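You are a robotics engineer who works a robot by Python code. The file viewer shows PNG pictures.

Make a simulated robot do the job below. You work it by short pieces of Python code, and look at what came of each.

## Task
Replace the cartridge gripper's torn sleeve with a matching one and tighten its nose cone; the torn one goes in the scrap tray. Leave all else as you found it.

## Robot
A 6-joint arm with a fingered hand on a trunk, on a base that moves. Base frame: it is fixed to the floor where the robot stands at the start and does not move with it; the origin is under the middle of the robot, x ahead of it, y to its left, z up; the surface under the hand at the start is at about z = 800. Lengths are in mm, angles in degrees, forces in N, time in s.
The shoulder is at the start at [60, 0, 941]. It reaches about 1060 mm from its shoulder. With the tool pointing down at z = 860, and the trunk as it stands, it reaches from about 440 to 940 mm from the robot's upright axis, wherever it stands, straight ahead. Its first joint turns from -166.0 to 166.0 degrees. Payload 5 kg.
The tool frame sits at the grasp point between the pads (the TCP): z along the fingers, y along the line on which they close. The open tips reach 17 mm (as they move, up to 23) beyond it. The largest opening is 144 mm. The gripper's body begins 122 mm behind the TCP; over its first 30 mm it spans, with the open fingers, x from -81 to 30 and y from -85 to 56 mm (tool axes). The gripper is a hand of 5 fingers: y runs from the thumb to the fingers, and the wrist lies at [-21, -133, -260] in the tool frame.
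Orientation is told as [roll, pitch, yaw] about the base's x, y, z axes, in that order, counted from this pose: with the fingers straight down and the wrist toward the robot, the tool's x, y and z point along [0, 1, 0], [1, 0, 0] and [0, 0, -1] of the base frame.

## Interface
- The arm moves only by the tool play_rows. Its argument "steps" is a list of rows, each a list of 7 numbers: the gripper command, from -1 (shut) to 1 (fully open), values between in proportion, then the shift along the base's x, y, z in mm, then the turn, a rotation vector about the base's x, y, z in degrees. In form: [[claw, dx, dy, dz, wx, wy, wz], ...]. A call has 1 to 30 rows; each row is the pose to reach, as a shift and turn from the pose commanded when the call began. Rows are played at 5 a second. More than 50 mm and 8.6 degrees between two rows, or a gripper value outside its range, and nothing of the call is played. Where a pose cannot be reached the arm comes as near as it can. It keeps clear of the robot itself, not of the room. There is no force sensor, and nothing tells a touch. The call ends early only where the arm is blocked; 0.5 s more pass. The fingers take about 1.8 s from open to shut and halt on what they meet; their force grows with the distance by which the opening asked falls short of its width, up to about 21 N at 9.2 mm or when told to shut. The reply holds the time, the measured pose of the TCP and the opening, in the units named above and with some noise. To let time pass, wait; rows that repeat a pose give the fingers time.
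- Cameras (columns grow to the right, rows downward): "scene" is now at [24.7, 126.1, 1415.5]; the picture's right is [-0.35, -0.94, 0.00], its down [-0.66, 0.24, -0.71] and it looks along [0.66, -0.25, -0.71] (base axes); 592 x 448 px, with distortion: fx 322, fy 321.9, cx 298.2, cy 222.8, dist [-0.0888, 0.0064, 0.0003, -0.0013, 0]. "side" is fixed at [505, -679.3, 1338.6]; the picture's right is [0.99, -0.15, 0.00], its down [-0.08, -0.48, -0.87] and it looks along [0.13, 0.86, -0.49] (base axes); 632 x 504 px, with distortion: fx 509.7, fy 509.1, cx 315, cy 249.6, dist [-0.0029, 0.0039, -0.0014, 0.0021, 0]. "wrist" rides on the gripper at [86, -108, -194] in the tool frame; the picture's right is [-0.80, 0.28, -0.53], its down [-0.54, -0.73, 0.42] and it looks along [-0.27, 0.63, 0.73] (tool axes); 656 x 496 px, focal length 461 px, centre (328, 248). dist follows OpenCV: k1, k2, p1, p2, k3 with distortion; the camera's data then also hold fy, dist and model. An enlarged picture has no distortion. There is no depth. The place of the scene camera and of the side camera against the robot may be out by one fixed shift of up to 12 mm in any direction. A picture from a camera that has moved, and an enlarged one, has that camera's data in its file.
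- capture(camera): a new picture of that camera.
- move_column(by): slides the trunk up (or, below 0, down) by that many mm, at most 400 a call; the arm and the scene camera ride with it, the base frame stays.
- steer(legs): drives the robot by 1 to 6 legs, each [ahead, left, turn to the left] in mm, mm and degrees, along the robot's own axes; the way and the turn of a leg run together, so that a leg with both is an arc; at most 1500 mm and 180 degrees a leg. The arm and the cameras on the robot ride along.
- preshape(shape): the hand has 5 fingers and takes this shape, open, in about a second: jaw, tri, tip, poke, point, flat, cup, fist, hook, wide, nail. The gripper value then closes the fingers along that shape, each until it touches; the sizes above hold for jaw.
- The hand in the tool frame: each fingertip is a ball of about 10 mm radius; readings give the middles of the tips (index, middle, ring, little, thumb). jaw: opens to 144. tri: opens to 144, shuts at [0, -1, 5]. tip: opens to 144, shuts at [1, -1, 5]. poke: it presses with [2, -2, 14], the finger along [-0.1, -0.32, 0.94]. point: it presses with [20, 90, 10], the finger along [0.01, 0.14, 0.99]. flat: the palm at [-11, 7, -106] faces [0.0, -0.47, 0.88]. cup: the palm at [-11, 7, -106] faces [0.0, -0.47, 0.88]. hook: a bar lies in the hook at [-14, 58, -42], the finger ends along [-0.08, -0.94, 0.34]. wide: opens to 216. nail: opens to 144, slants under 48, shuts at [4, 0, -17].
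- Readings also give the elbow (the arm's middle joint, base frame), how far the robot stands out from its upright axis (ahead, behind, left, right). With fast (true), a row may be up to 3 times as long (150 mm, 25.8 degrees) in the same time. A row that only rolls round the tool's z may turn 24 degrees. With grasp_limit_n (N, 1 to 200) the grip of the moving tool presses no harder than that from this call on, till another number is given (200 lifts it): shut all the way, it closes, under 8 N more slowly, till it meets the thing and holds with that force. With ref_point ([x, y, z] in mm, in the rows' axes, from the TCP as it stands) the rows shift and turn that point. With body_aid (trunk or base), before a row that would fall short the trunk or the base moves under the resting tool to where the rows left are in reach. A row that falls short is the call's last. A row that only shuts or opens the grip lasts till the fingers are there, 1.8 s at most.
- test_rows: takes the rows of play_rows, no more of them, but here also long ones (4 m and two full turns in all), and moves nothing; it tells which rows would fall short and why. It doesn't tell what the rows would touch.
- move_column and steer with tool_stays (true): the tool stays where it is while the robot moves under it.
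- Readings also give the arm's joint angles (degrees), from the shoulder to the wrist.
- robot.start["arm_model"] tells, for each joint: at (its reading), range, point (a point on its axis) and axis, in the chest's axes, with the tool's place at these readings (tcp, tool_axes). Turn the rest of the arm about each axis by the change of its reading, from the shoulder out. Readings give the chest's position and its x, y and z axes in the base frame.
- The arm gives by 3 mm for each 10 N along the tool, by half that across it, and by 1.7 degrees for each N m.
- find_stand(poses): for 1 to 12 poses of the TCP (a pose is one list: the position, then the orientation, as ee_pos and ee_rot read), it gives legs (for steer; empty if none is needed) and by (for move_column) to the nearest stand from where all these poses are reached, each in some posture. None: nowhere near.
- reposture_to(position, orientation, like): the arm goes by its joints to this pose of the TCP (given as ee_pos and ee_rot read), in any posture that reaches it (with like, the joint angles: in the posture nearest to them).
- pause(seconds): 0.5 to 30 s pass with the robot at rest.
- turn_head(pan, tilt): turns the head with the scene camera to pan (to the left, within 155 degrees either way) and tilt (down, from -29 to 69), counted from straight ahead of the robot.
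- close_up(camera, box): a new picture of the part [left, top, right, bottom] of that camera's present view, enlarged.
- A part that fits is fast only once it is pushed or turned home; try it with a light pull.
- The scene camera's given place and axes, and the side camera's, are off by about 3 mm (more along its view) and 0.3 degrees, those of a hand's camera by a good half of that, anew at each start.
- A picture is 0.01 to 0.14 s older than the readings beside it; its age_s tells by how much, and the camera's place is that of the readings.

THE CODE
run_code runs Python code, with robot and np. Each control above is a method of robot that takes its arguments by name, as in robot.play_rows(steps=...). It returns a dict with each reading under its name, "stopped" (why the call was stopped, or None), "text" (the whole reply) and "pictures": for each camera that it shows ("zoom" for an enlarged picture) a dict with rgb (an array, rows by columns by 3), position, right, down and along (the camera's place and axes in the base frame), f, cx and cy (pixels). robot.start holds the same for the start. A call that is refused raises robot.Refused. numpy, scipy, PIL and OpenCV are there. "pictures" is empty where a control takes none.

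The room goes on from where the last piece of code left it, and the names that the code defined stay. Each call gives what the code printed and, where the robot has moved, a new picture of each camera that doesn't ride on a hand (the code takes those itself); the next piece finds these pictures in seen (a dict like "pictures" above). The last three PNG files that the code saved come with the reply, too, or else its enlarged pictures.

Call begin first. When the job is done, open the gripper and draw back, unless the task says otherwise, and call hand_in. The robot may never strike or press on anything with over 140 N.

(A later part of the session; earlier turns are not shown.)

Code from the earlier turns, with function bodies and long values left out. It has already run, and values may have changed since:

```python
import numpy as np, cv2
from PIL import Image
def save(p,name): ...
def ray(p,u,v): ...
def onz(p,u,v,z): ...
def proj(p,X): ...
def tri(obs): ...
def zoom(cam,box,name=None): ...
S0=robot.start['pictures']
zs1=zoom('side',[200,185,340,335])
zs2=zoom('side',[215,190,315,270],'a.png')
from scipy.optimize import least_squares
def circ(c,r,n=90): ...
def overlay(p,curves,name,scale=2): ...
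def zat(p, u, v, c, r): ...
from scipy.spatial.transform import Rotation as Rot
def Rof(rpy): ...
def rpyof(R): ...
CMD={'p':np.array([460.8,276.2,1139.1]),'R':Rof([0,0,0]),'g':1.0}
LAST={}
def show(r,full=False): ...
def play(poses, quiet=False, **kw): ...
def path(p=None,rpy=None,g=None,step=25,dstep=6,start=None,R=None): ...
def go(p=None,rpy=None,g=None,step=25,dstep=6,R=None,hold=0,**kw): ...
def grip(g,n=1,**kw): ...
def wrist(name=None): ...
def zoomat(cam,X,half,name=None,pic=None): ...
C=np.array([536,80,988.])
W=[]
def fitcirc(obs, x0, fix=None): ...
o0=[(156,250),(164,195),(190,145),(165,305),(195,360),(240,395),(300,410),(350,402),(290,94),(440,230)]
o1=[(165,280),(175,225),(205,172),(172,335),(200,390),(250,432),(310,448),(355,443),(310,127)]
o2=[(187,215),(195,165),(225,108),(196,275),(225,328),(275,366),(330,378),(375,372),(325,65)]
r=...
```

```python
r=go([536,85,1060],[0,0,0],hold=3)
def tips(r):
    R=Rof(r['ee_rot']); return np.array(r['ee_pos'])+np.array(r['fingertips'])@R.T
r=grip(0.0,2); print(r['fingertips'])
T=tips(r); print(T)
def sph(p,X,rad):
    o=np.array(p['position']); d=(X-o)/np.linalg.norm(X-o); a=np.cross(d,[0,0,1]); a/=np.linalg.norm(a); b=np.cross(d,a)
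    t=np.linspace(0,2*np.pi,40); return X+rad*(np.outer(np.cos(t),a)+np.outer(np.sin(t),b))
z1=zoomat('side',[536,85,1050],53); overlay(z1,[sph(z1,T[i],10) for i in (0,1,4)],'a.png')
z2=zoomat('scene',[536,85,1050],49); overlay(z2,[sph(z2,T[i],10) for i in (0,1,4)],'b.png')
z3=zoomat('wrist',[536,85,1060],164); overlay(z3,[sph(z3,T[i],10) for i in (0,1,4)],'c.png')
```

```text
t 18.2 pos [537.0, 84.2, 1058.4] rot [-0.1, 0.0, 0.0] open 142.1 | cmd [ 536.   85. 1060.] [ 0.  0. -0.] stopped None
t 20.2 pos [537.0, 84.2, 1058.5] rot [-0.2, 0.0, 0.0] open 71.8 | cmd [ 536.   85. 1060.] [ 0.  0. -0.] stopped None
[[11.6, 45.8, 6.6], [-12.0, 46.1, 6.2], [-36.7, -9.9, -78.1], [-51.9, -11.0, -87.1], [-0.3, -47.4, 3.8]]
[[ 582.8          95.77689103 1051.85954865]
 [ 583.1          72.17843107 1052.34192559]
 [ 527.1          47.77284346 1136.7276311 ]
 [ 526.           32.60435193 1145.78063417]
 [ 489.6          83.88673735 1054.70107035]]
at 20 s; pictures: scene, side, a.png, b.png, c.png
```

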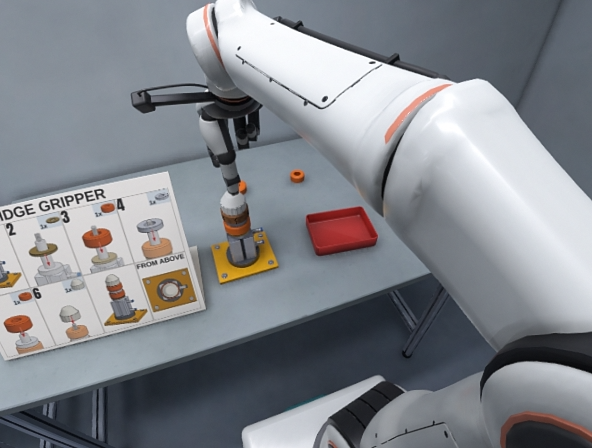

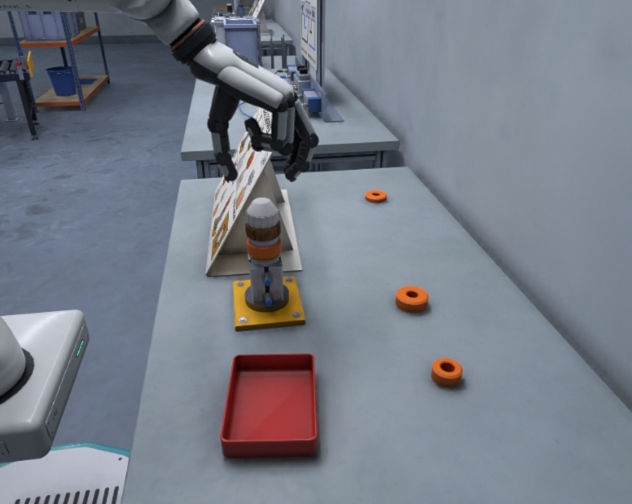

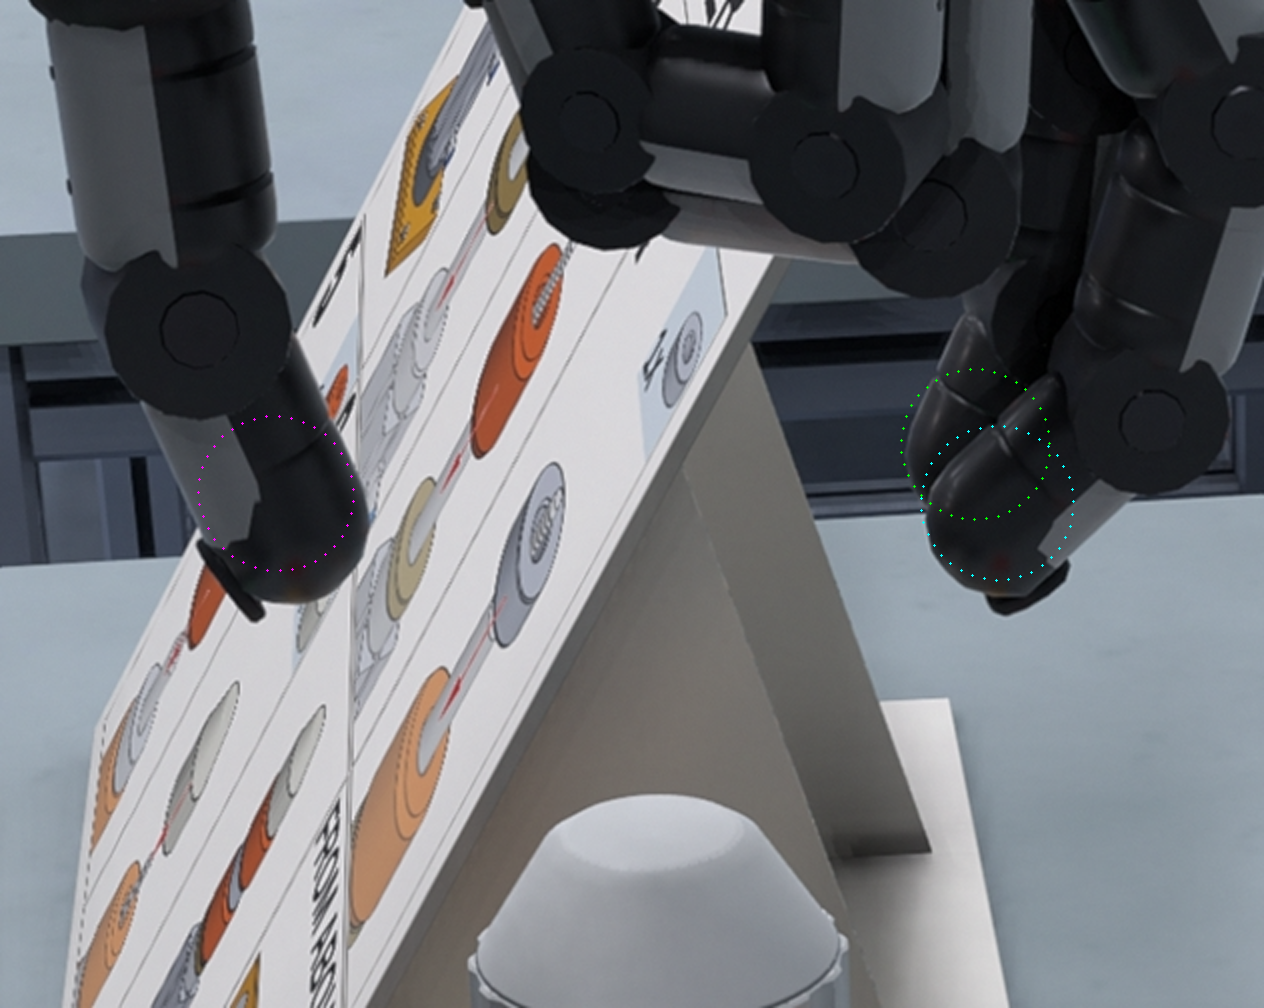

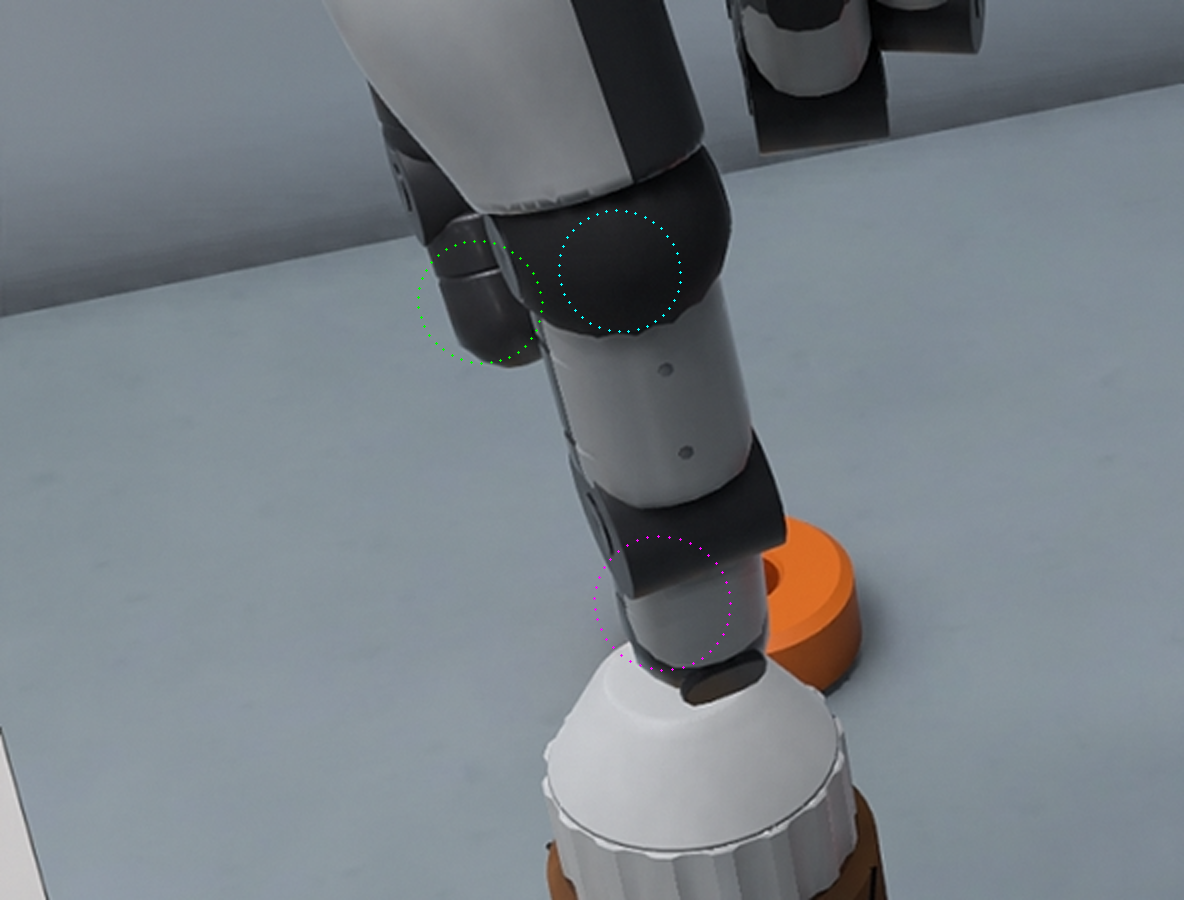

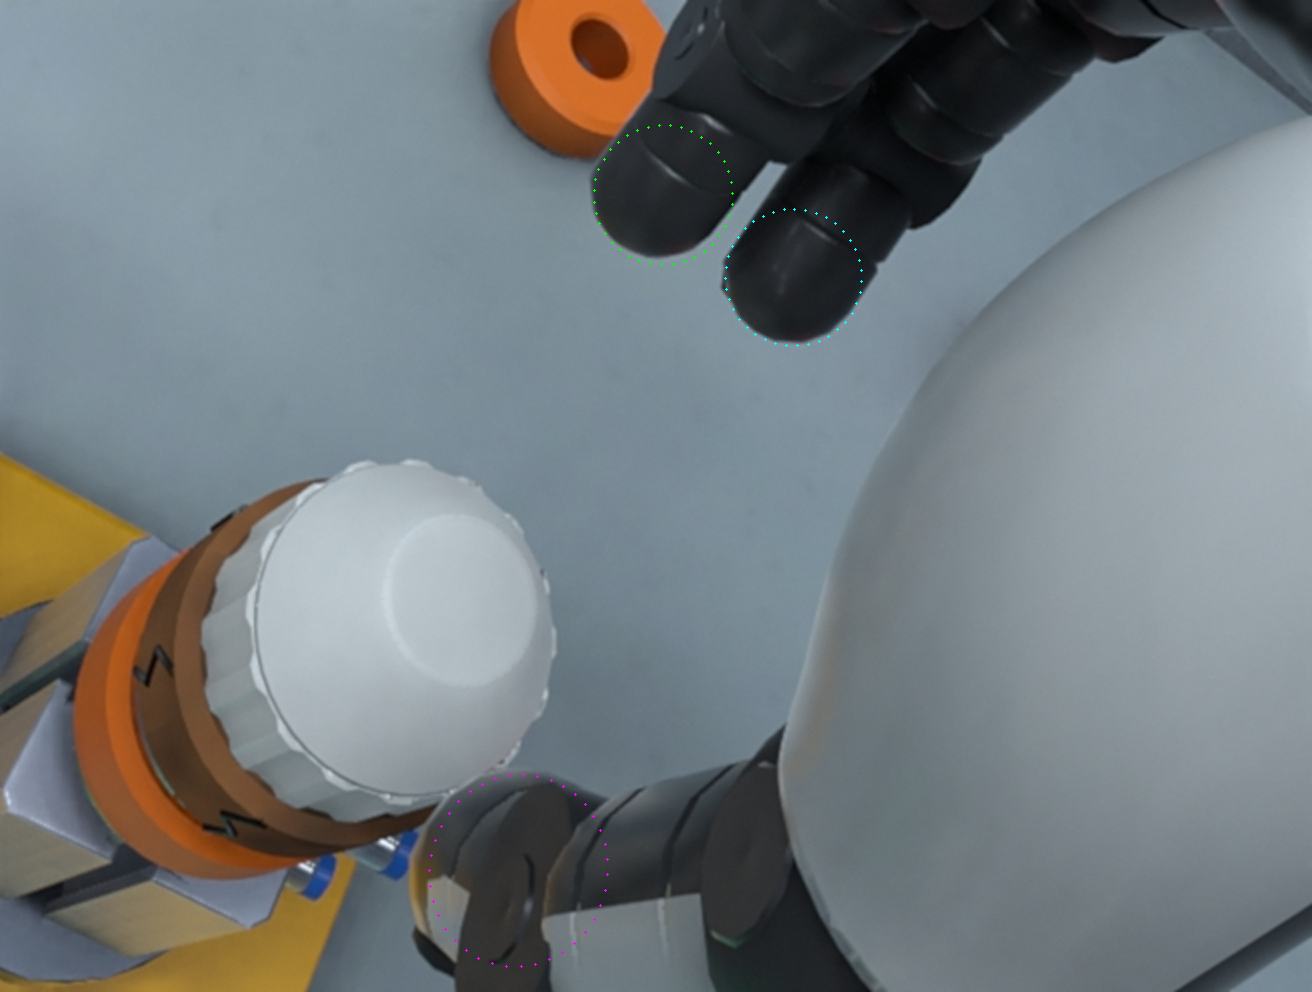

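```python
print(tri([(S0['scene'],169,172),(S0['side'],276,143)]),tri([(S0['scene'],205,308),(S0['side'],207,275)]))
AX=np.array([535.0,85.5])
go([*AX,1045],[0,0,-90],g=0.15)
E={}
for y in list(range(-75,91,15))+list(range(75,-91,-15)):
    r=go(rpy=[0,0,y],dstep=5,quiet=True)
    print(y,(np.array(r['ee_pos'])-CMD['p']).round(1),r['ee_rot'],r['joint angles'],r['trunk travel left (down, up)'])
```

```text
(array([ 569.42524931,  185.24326662, 1063.31745644]), [np.float64(2.576992084931693), np.float64(2.5769920849318733)]) (array([425.1629182 , 191.15193585, 804.15221398]), [np.float64(0.37253337131243314), np.float64(0.3725333713123337)])
t 23.7 pos [535.1, 85.2, 1044.1] rot [0.4, 0.1, -90.0] open 80.9 | cmd [ 535.    85.5 1045. ] [  0.   0. -90.] stopped None
-75 [ 0.3 -0.1 -0.7] [-0.2, 0.2, -75.1] [-26.3, 3.0, 0.0, 90.6, -74.2, 115.2, 62.9] [-350.0, 240.0]
-60 [ 1.2 -0.4 -0.9] [-0.2, 0.0, -59.6] [-25.9, -2.7, 0.0, 97.0, -68.5, 101.3, 57.6] [-350.0, 240.0]
-45 [ 0.9 -0.1 -1. ] [0.0, 0.2, -44.9] [-23.9, -8.1, 0.0, 102.3, -61.3, 88.1, 49.5] [-350.0, 240.0]
-30 [ 1.3 -0.4 -0.5] [-0.1, 0.1, -29.9] [-20.6, -12.3, 0.0, 106.2, -52.1, 75.8, 37.4] [-350.0, 240.0]
-15 [ 2.1 -1.9 -1.4] [-0.1, 0.1, -14.8] [-15.9, -15.4, 0.0, 109.2, -39.5, 65.1, 20.5] [-350.0, 240.0]
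0 [ 1.  -1.2  0.2] [0.0, -0.1, -0.1] [-10.4, -16.9, 0.0, 110.3, -23.8, 58.6, -2.0] [-350.0, 240.0]
15 [ 1.8 -0.8 -0.7] [0.0, -0.2, 15.0] [-4.8, -15.9, 0.0, 109.6, -7.6, 58.2, -29.0] [-350.0, 240.0]
30 [ 1.4 -1.2 -0.1] [-0.2, -0.2, 30.3] [0.2, -12.9, 0.0, 106.9, 4.4, 64.3, -55.6] [-350.0, 240.0]
45 [1.1 1.7 0.1] [0.0, 0.1, 45.2] [3.5, -8.7, 0.0, 102.8, 9.7, 74.3, -77.8] [-350.0, 240.0]
60 [ 2.1 -0.5 -0.4] [0.1, 0.1, 60.4] [5.5, -3.3, 0.0, 97.5, 10.2, 85.8, -97.6] [-350.0, 240.0]
75 [ 1.1  0.2 -0.8] [-0.1, 0.1, 75.4] [6.2, 2.2, 0.0, 91.6, 7.0, 98.2, -115.6] [-350.0, 240.0]
90 [ 2.4 -0.7 -0.7] [0.0, 0.2, 89.9] [5.5, 8.0, 0.0, 84.7, 0.6, 111.0, -132.0] [-350.0, 240.0]
75 [ 2.3 -0.8 -1. ] [0.3, 0.0, 74.7] [6.2, 2.4, 0.0, 91.4, 7.0, 98.2, -114.9] [-350.0, 240.0]
60 [ 1.5 -0.1 -0.9] [0.2, -0.4, 60.0] [5.8, -3.5, 0.0, 97.8, 10.5, 85.8, -97.7] [-350.0, 240.0]
45 [ 1.7 -0.3 -0.4] [0.2, 0.0, 45.0] [3.8, -8.6, 0.0, 102.9, 10.0, 74.2, -78.1] [-350.0, 240.0]
30 [ 1.  -1.2 -2.4] [0.2, -0.1, 29.8] [0.3, -13.0, 0.0, 107.1, 4.4, 64.3, -55.1] [-350.0, 240.0]
15 [ 1.3 -1.7 -1.4] [0.4, 0.1, 15.1] [-4.4, -15.6, 0.0, 109.4, -7.0, 58.6, -29.6] [-350.0, 240.0]
0 [ 2.9 -0.8 -0.7] [0.1, -0.1, -0.3] [-10.3, -16.6, 0.0, 110.1, -23.7, 58.5, -1.8] [-350.0, 240.0]
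-15 [ 1.3 -0.8 -0.7] [0.1, 0.0, -15.0] [-16.0, -15.6, 0.0, 109.3, -39.8, 64.8, 21.1] [-350.0, 240.0]
-30 [ 0.3 -1.4 -0.8] [0.1, 0.0, -30.2] [-20.8, -12.5, 0.0, 106.4, -52.5, 75.8, 38.1] [-350.0, 240.0]
-45 [2.3 0.5 0.4] [-0.1, 0.0, -45.1] [-24.1, -7.9, 0.0, 102.2, -61.6, 88.2, 49.6] [-350.0, 240.0]
-60 [ 2.4 -1.  -0.9] [0.5, -0.1, -60.2] [-25.8, -3.0, 0.0, 97.2, -68.5, 101.1, 58.4] [-350.0, 240.0]
-75 [ 1.6 -1.  -0.9] [0.1, 0.0, -75.0] [-26.3, 2.7, 0.0, 91.1, -74.3, 114.7, 63.4] [-350.0, 240.0]
-90 [ 0.  -1.   0.4] [-0.2, 0.1, -89.9] [-25.5, 8.5, 0.0, 84.0, -80.0, 129.0, 65.9] [-350.0, 240.0]
at 49 s; pictures: scene, side
```

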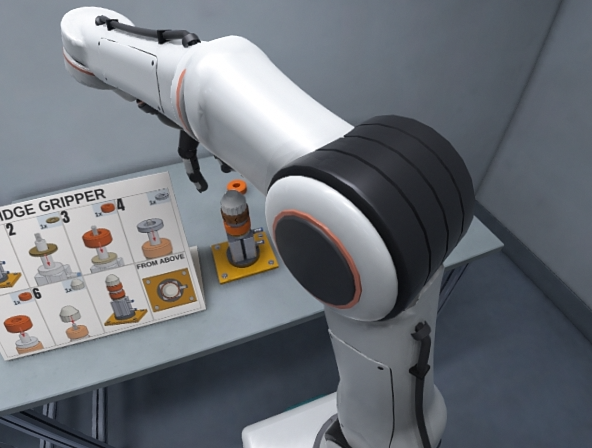

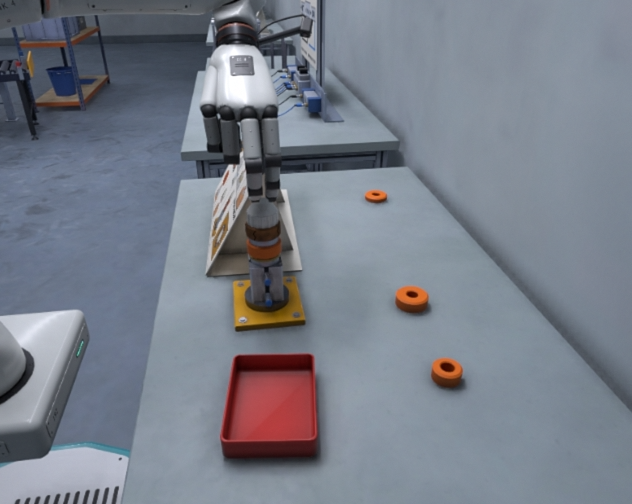

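```python
CMD['p']=CMD['p']+np.array([1.4,-0.6,-0.7])
CT=np.array([-0.2,0.8,0])   # held part's axis in the tool frame
def tcp_for(ax,z,yaw):
    return np.array([ax[0],ax[1],z])-Rof([0,0,yaw])@CT
go(tcp_for(AX,1045,0),[0,0,0],g=0.1)
r=go(tcp_for(AX,984,0),step=10,hold=2)
print(r['fingertips'])
z1=zoomat('side',[536,80,975],53,'a.png')
z3=zoomat('wrist',[535,85,980],164,'b.png')
```

```text
t 52.7 pos [534.1, 85.9, 1045.3] rot [0.1, 0.0, 0.0] open 79.7 | cmd [ 534.2   85.7 1045. ] [ 0.  0. -0.] stopped None
t 54.6 pos [533.5, 85.6, 985.2] rot [0.1, 0.0, 0.0] open 79.7 | cmd [534.2  85.7 984. ] [ 0.  0. -0.] stopped None
[[11.2, 49.4, 5.5], [-12.8, 49.2, 5.8], [-36.7, -9.9, -78.1], [-51.9, -11.0, -87.1], [0.1, -51.3, 4.3]]
at 55 s; pictures: scene, side, a.png, b.png
```

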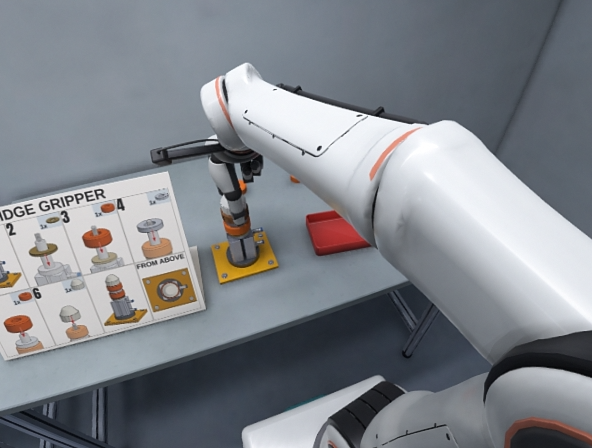

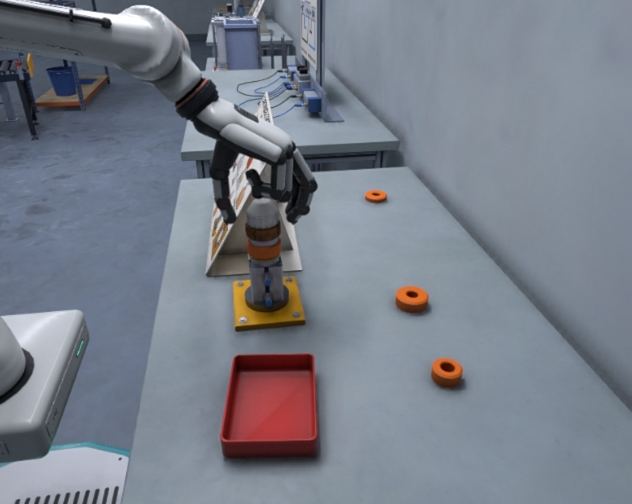

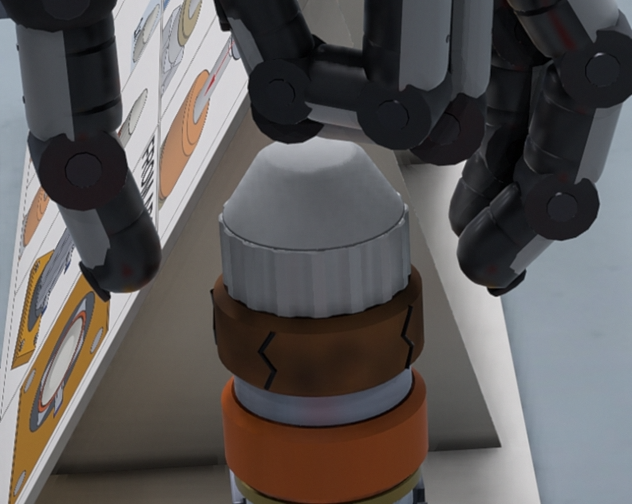

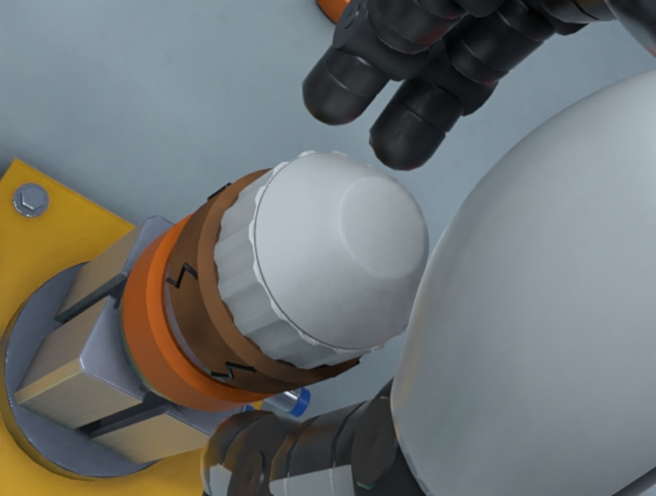

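```python
go(tcp_for(AX,983.5,0)+[0.5,0,0],g=-0.15,hold=1)
r=grip(-1,3); print(r['fingertips'])
def conepic(name=None): return zoomat('side',[536,80,975],53,name,pic=S0['side'])
pa=conepic('a.png')
for y in (3,6,10,15,20):
    r=go(tcp_for(AX,983.5,y),[0,0,y],dstep=2); print(r['fingertips'][0],r['fingertips'][1],r['fingertips'][4])
pb=conepic('b.png')
z3=zoomat('wrist',[535,85,980],164,'c.png')
```

```text
t 56.4 pos [534.2, 85.1, 982.9] rot [0.1, 0.0, 0.0] open 60.9 | cmd [534.7  85.7 983.5] [ 0.  0. -0.] stopped None
t 58.3 pos [534.3, 85.2, 982.5] rot [0.1, 0.0, 0.0] open 43.8 | cmd [534.7  85.7 983.5] [ 0.  0. -0.] stopped None
[[11.9, 30.6, 4.9], [-12.1, 32.6, 6.1], [-34.9, -9.4, -90.8], [-52.4, -8.7, -97.7], [-0.2, -32.5, 3.6]]
t 59.2 pos [532.1, 86.8, 986.0] rot [0.0, -0.3, 2.9] open 40.2 | cmd [534.2  85.7 983.5] [0. 0. 3.] stopped None
[12.7, 28.7, 4.9] [-11.8, 30.0, 6.3] [3.6, -30.1, 2.5]
t 60.1 pos [533.1, 88.1, 985.7] rot [0.0, -0.3, 6.2] open 38.8 | cmd [534.2  85.6 983.5] [0. 0. 6.] stopped None
[12.6, 24.9, 5.1] [-13.9, 29.6, 5.4] [7.3, -27.7, 2.6]
t 61.0 pos [533.3, 88.0, 985.6] rot [0.3, -0.4, 9.8] open 36.9 | cmd [534.2  85.6 983.5] [ 0.  0. 10.] stopped None
[13.4, 24.9, 5.1] [-13.2, 28.9, 6.0] [6.5, -27.1, 2.4]
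t 61.9 pos [533.3, 87.6, 985.5] rot [0.0, 0.0, 14.6] open 37.0 | cmd [534.2  85.5 983.5] [ 0.  0. 15.] stopped None
[13.4, 24.9, 5.1] [-13.2, 28.9, 6.0] [7.1, -27.1, 3.4]
t 62.9 pos [533.3, 87.7, 986.0] rot [0.0, -0.1, 20.0] open 37.0 | cmd [534.2  85.4 983.5] [ 0.  0. 20.] stopped None
[13.4, 24.9, 5.1] [-13.2, 28.9, 6.0] [7.1, -27.1, 3.4]
at 63 s; pictures: scene, side, a.png, b.png, c.png
```

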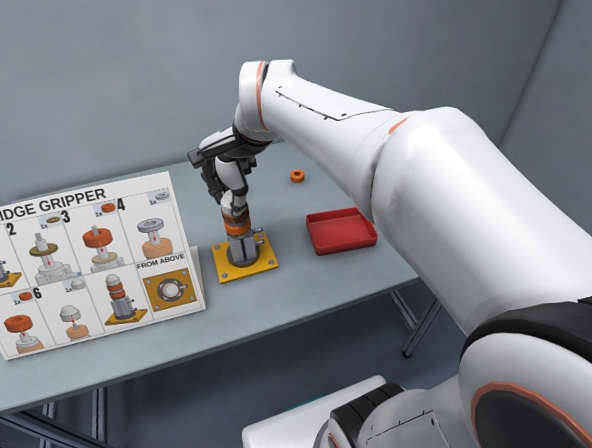

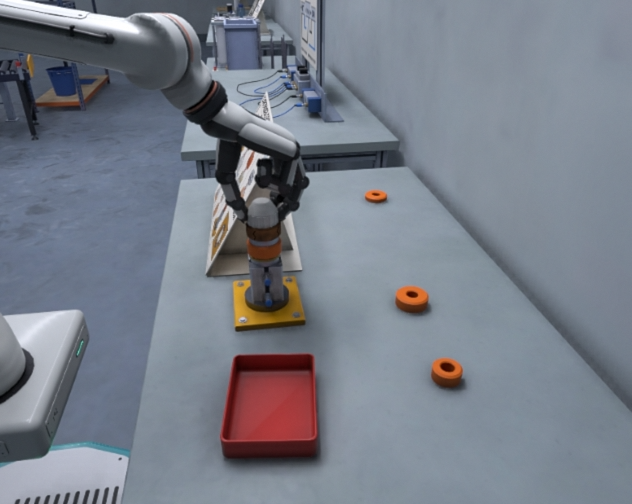

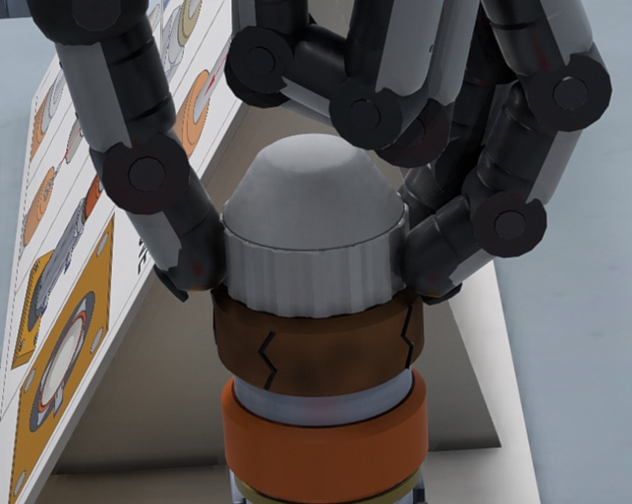

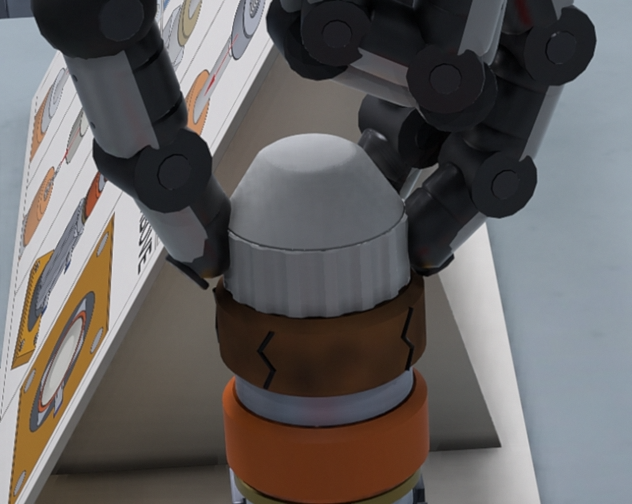

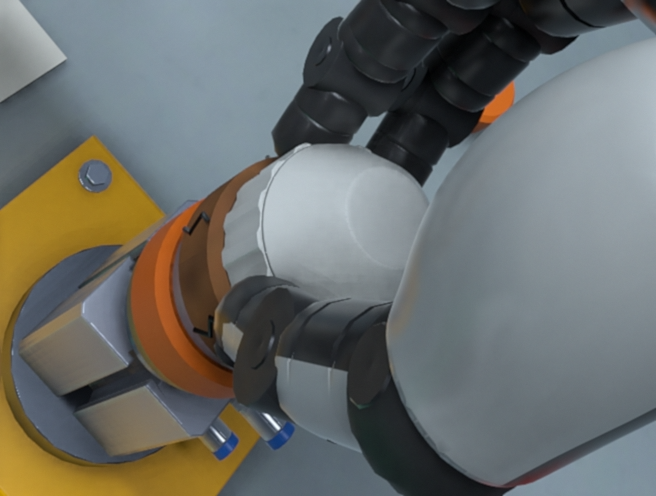

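```python
zs1b=zoom('side',[200,185,340,335])
def blend(p,q,name,s=2):
    a=cv2.cvtColor(p['rgb'],cv2.COLOR_RGB2GRAY); b=cv2.cvtColor(q['rgb'],cv2.COLOR_RGB2GRAY)
    Image.fromarray(cv2.resize(np.dstack([a,b,b]),None,fx=s,fy=s,interpolation=cv2.INTER_CUBIC)).save(name)
blend(zs1,zs1b,'a.png'); blend(pa,pb,'b.png')
```

```text
at 63 s; pictures: a.png, b.png
```

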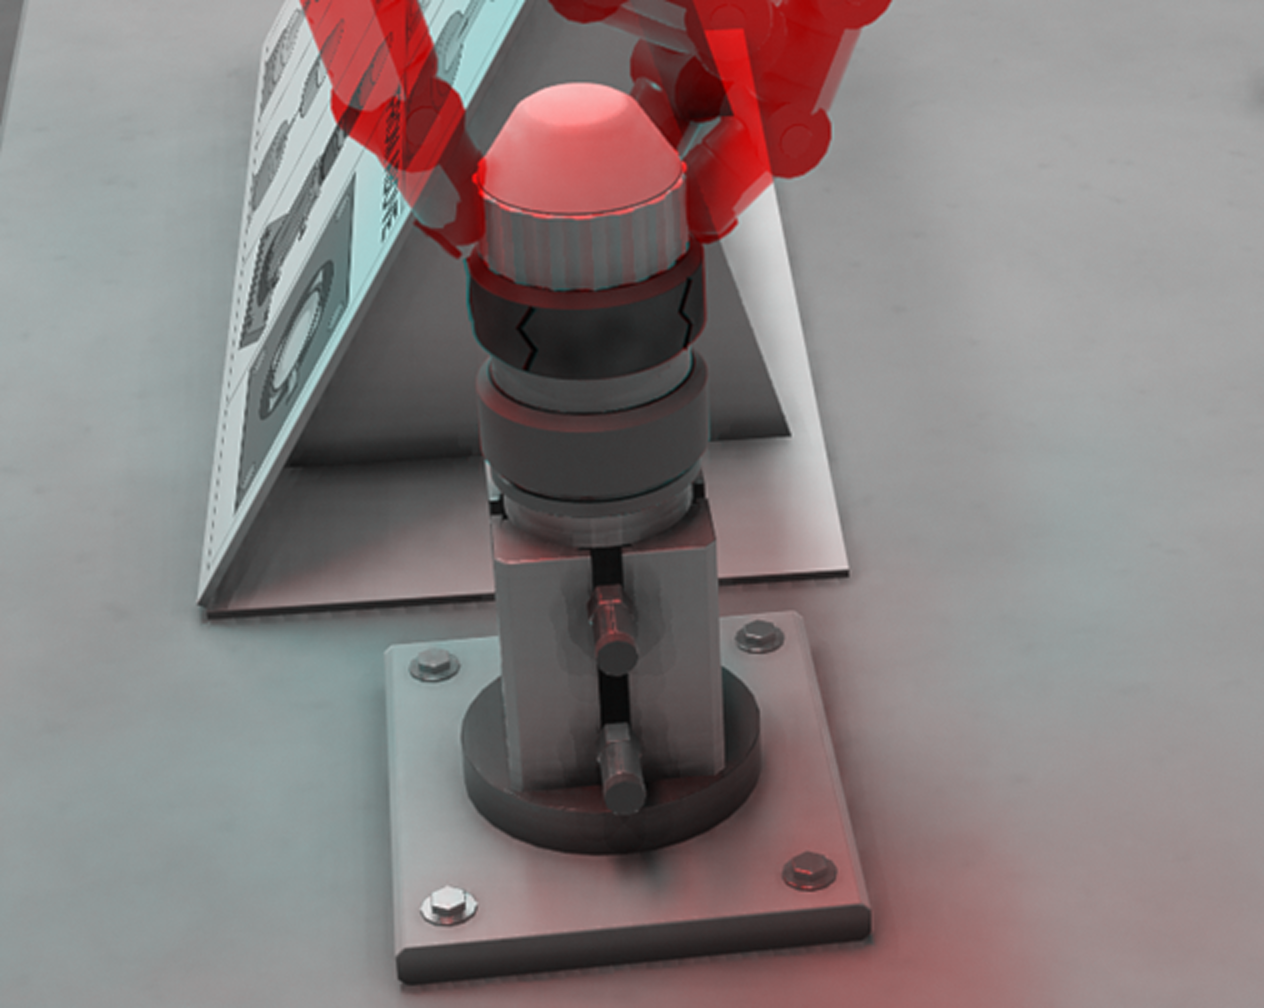

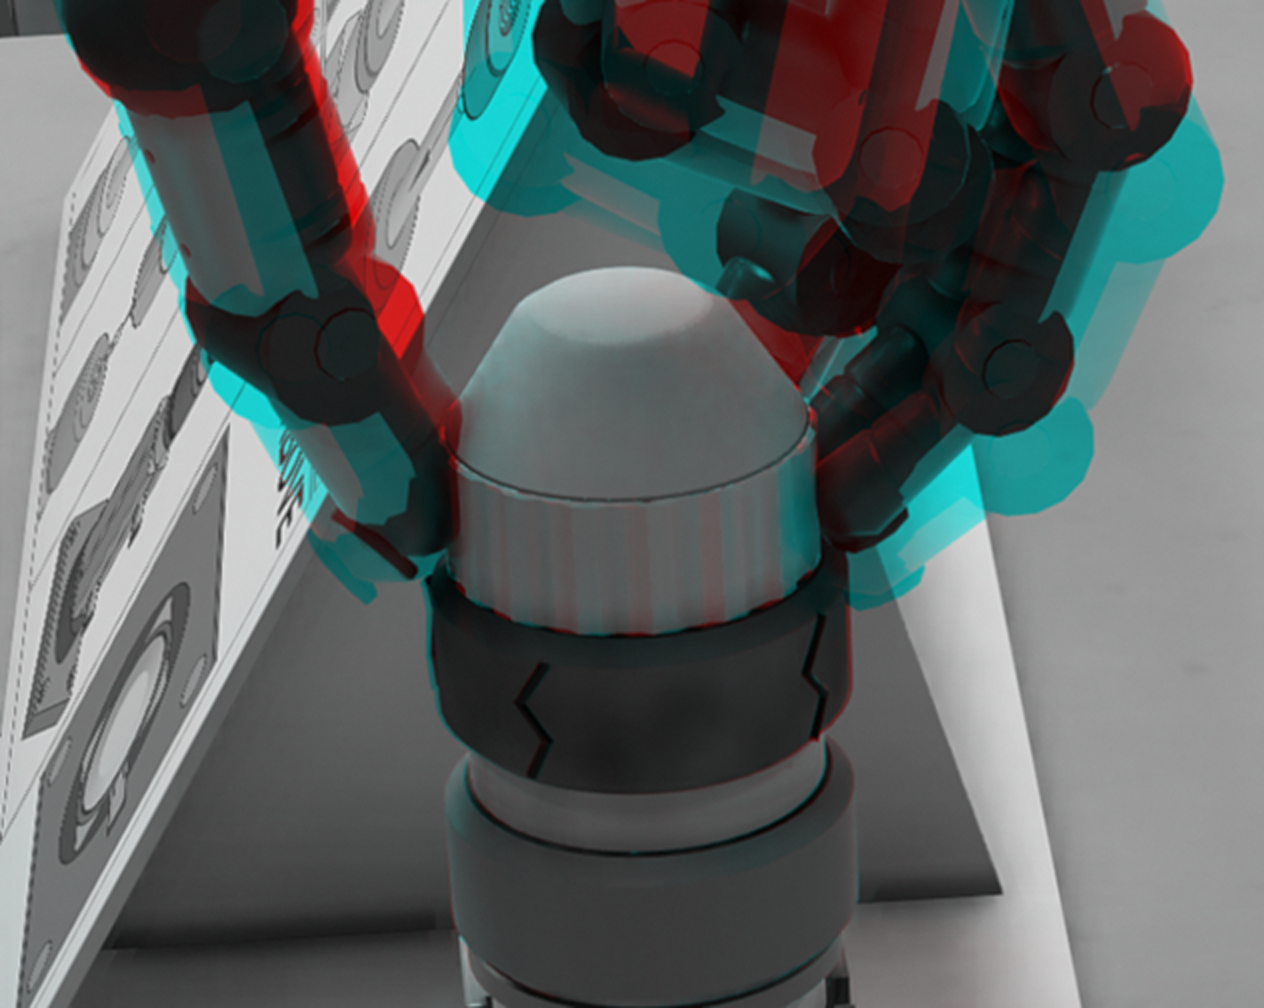

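```python
from scipy.ndimage import map_coordinates, gaussian_filter1d
AXS=np.array([536.3,80.3])  # axis as the side camera sees it
def unwrap(p,ax=AXS,r=26,z0=962,z1=994,a0=-160,a1=-25):
    a=np.radians(np.arange(a0,a1,0.2)); z=np.arange(z1,z0,-0.25)
    A,Z=np.meshgrid(a,z); X=np.c_[ax[0]+r*np.cos(A).ravel(),ax[1]+r*np.sin(A).ravel(),Z.ravel()]
    uv=proj(p,X); out=[map_coordinates(p['rgb'][:,:,k].astype(float),[uv[:,1],uv[:,0]],order=1).reshape(A.shape) for k in range(3)]
    return np.clip(np.dstack(out)*1.5,0,255).astype(np.uint8)
ims=[unwrap(zs2),unwrap(pa),unwrap(pb)]
for y in (25,30,35):
    r=go(tcp_for(AX,983.5,y),[0,0,y],dstep=2); print(r['fingertips'][0],r['fingertips'][1],r['fingertips'][4])
    ims.append(unwrap(conepic()))
Image.fromarray(np.vstack(ims)).save('a.png')
z3=zoomat('wrist',[535,85,980],82,'b.png'); z4=zoomat('scene',[536,80,975],49,'c.png')
```

```text
t 63.8 pos [533.1, 87.5, 985.7] rot [0.3, -0.2, 24.9] open 37.3 | cmd [534.2  85.3 983.5] [ 0.  0. 25.] stopped None
[13.4, 24.9, 5.1] [-14.0, 29.0, 5.5] [7.1, -27.1, 3.4]
t 64.6 pos [530.8, 86.6, 985.3] rot [-0.1, -0.1, 29.6] open 37.4 | cmd [534.2  85.3 983.5] [ 0.  0. 30.] stopped None
[13.4, 24.9, 5.1] [-14.5, 29.0, 4.7] [7.1, -27.1, 3.4]
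t 65.5 pos [530.7, 86.3, 985.2] rot [0.0, -0.2, 34.9] open 37.5 | cmd [534.2  85.2 983.5] [ 0.  0. 35.] stopped None
[13.4, 24.9, 5.1] [-14.5, 29.0, 4.7] [7.1, -27.1, 3.4]
at 65 s; pictures: scene, side, a.png, b.png, c.png
```

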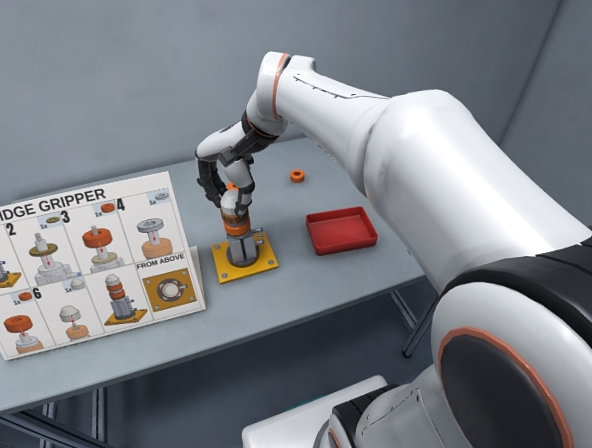

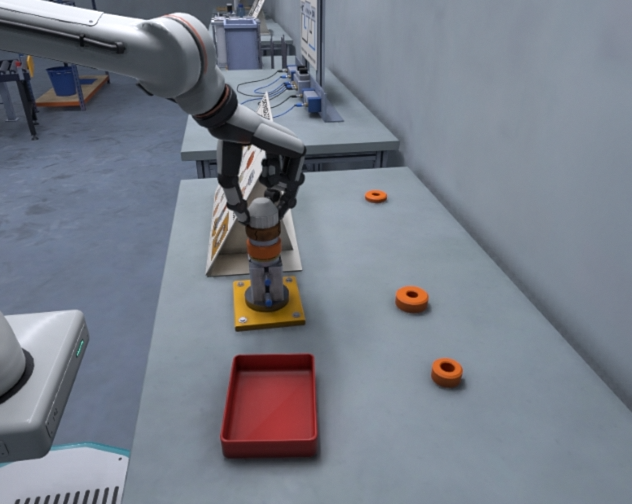

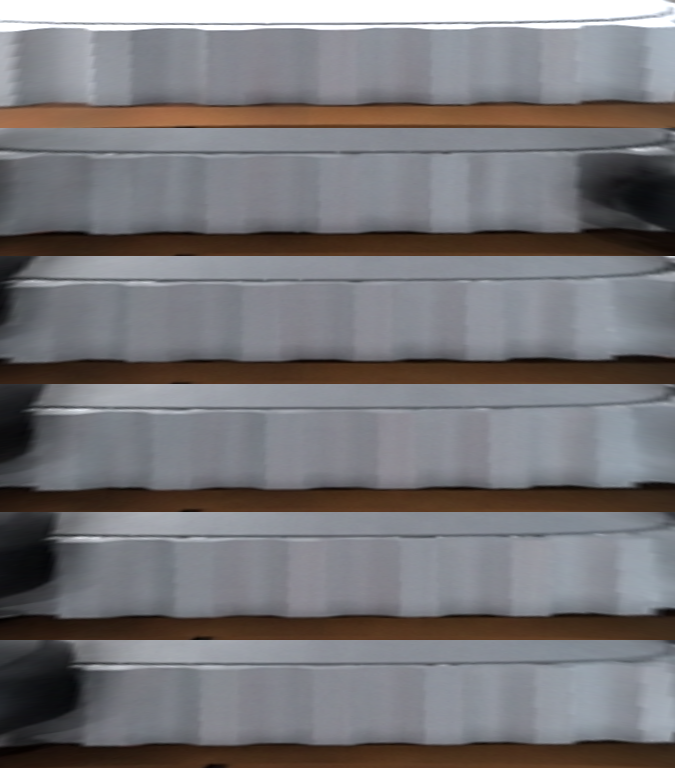

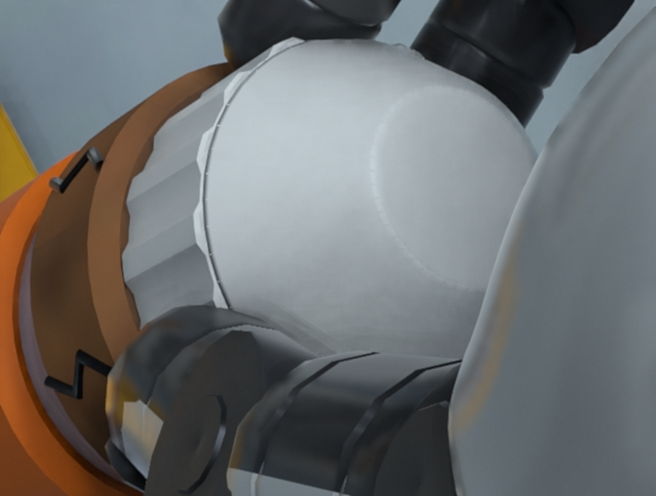

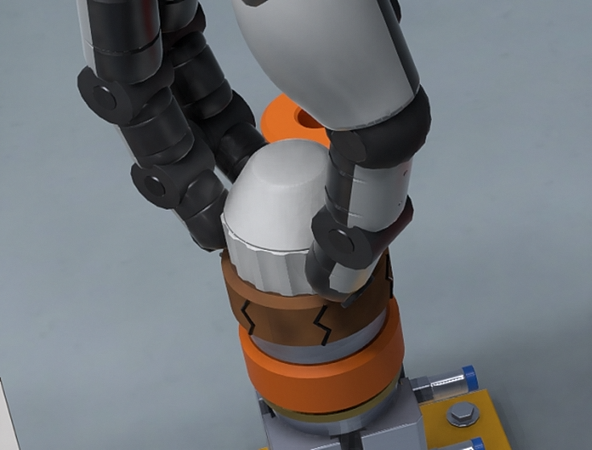

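```python
def tipstr(r): return [r['fingertips'][i] for i in (0,1,4)]
def tipcirc(r):
    T=np.array(tipstr(r))[:,:2]; A=2*(T[1:]-T[0]); b=(T[1:]**2).sum(1)-(T[0]**2).sum(); c=np.linalg.solve(A,b)
    w=np.array(r['ee_pos'])+Rof(r['ee_rot'])@np.array([*c,5])
    return c.round(1),round(float(np.linalg.norm(T[0]-c)),1),w.round(1)
def turn(y1,z1=None,dstep=6,ax=None,**kw):
    ax=AX if ax is None else ax
    y0=rpyof(CMD['R'])[2]; z0=CMD['p'][2]; z1=z0 if z1 is None else z1
    n=int(max(1,np.ceil(abs(y1-y0)/dstep)))
    return play([(CMD['g'],tcp_for(ax,z0+(z1-z0)*k/n,y0+(y1-y0)*k/n),Rof([0,0,y0+(y1-y0)*k/n])) for k in range(1,n+1)],**kw)
r=grip(0.0,2); print(tipstr(r))
p0=conepic('a.png')
turn(-85,983.0,dstep=8)
grip(-0.15,1)
r=grip(-1,4,grasp_limit_n=8); print(tipstr(r),tipcirc(r))
r=robot.pause(seconds=1); show(r); print(tipstr(r),tipcirc(r))
for y in (-75,-45,0):
    r=turn(y,dstep=5); print(tipstr(r),tipcirc(r))
p1=conepic('b.png')
```

```text
t 67.0 pos [535.1, 85.5, 983.1] rot [0.2, 0.1, 35.1] open 72.1 | cmd [534.2  85.2 983.5] [ 0.  0. 35.] stopped None
[[11.9, 45.6, 6.3], [-13.1, 46.5, 5.9], [0.3, -47.2, 4.5]]
t 71.0 pos [534.6, 85.9, 982.3] rot [0.2, 0.2, -84.6] open 72.1 | cmd [535.1  86.3 983. ] [  0.   0. -85.] stopped None
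t 71.9 pos [535.0, 85.7, 982.4] rot [0.1, 0.2, -84.6] open 60.3 | cmd [535.1  86.3 983. ] [  0.   0. -85.] stopped None
t 73.8 pos [535.1, 85.6, 982.3] rot [0.1, 0.0, -84.9] open 44.5 | cmd [535.1  86.3 983. ] [  0.   0. -85.] stopped None
[[11.8, 32.3, 6.4], [-12.2, 31.9, 5.6], [0.1, -33.3, 4.6]] (array([0.3, 0.5]), 33.8, array([535.5,  85.1, 977.3]))
t 74.8 pos [534.5, 85.4, 983.3] rot [0.1, 0.0, -84.9] open 44.5 | cmd [535.1  86.3 983. ] [  0.   0. -85.] stopped None
[[11.8, 32.3, 6.4], [-12.2, 31.9, 5.6], [0.1, -33.3, 4.6]] (array([0.3, 0.5]), 33.8, array([534.9,  84.9, 978.3]))
t 75.6 pos [533.7, 84.9, 983.0] rot [-0.3, -0.1, -74.8] open 44.6 | cmd [535.   86.3 983. ] [  0.   0. -75.] stopped None
[[11.9, 33.0, 6.1], [-12.0, 30.9, 4.4], [0.6, -33.6, 3.4]] (array([2.7, 0.3]), 34.0, array([536.4,  85.3, 978. ]))
t 77.1 pos [533.4, 85.1, 983.3] rot [-0.4, 0.1, -44.8] open 44.4 | cmd [534.6  86.2 983. ] [  0.   0. -45.] stopped None
[[11.9, 33.0, 6.1], [-11.5, 32.1, 5.6], [0.6, -33.6, 3.4]] (array([1.4, 0.5]), 34.1, array([534.7,  85.7, 978.3]))
t 79.4 pos [533.9, 84.3, 983.6] rot [-0.3, 0.0, -0.2] open 45.2 | cmd [534.2  85.7 983. ] [0. 0. 0.] stopped None
[[11.9, 33.0, 6.1], [-11.5, 32.1, 5.6], [-0.2, -32.5, 4.3]] (array([1.4, 1.1]), 33.6, array([535. ,  85.7, 978.6]))
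at 79 s; pictures: scene, side, a.png, b.png
```

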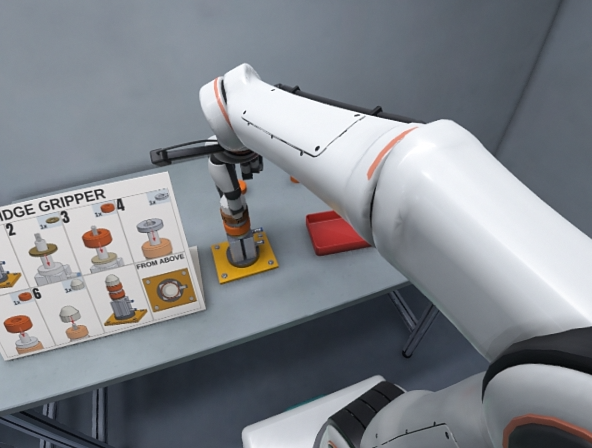

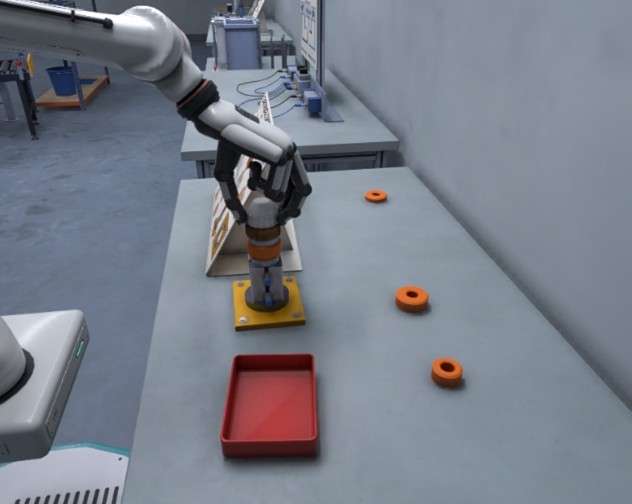

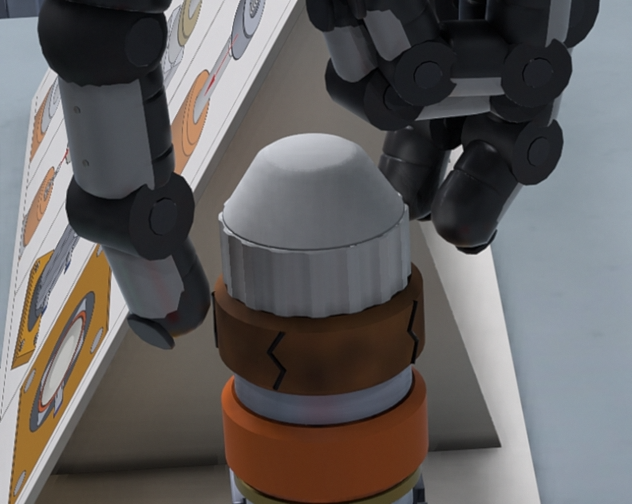

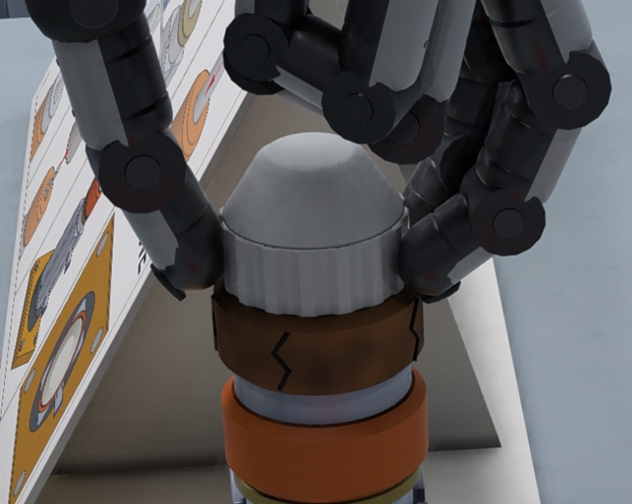

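```python
def conez(p,a0=-120,a1=-65,z0=980,z1=1008):
    a=np.radians(np.arange(a0,a1,0.5)); z=np.arange(z0,z1,0.05)
    A,Z=np.meshgrid(a,z); X=np.c_[AXS[0]+25*np.cos(A).ravel(),AXS[1]+25*np.sin(A).ravel(),Z.ravel()]
    uv=proj(p,X); g=map_coordinates(p['rgb'].mean(2),[uv[:,1],uv[:,0]],order=1).reshape(A.shape)
    pr=np.median(g,1); d=gaussian_filter1d(pr,4)-gaussian_filter1d(pr,16)
    return round(z[np.argmin(d)],2), round(d.min(),1)
print([conez(p) for p in (zs2,pa,p0,p1)])
r=turn(45,983.5,dstep=5); print(tipstr(r),tipcirc(r)); print(conez(conepic()))
r=turn(80,984,dstep=5); print(tipstr(r),tipcirc(r)); p2=conepic('a.png'); print(conez(p2,-160,-130))
r=turn(80,986); print(tipstr(r),tipcirc(r)); p3=conepic('b.png'); print(conez(p3,-160,-130))
r=turn(80,984)
```

```text
[(np.float64(987.7), np.float64(-48.4)), (np.float64(987.55), np.float64(-16.6)), (np.float64(987.7), np.float64(-17.4)), (np.float64(988.0), np.float64(-17.0))]
t 81.5 pos [534.6, 84.6, 984.0] rot [0.0, 0.3, 44.9] open 43.5 | cmd [534.3  85.1 983.5] [ 0.  0. 45.] stopped None
[[13.5, 31.9, 5.7], [-12.8, 30.5, 5.5], [0.7, -33.8, 4.0]] (array([2., 0.]), 33.9, array([533.2,  86. , 979. ]))
(np.float64(988.2), np.float64(-18.2))
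t 83.2 pos [536.4, 84.2, 984.1] rot [0.1, 0.0, 80.1] open 43.4 | cmd [534.7  84.7 984. ] [ 0.  0. 80.] stopped None
[[13.5, 31.9, 5.7], [-12.8, 30.5, 5.5], [1.0, -33.1, 4.4]] (array([2. , 0.4]), 33.5, array([534.5,  84.9, 979.1]))
(np.float64(994.75), np.float64(-11.6))
t 83.6 pos [536.3, 84.1, 984.5] rot [0.1, 0.0, 80.1] open 43.2 | cmd [534.7  84.7 986. ] [ 0.  0. 80.] stopped None
[[13.5, 31.9, 5.7], [-12.8, 30.5, 5.5], [1.0, -33.1, 4.4]] (array([2. , 0.4]), 33.5, array([534.4,  84.8, 979.5]))
(np.float64(995.15), np.float64(-11.3))
t 84.0 pos [536.4, 84.2, 984.1] rot [0.1, 0.0, 80.0] open 43.2 | cmd [534.7  84.7 984. ] [ 0.  0. 80.] stopped None
at 84 s; pictures: scene, side, a.png, b.png
```

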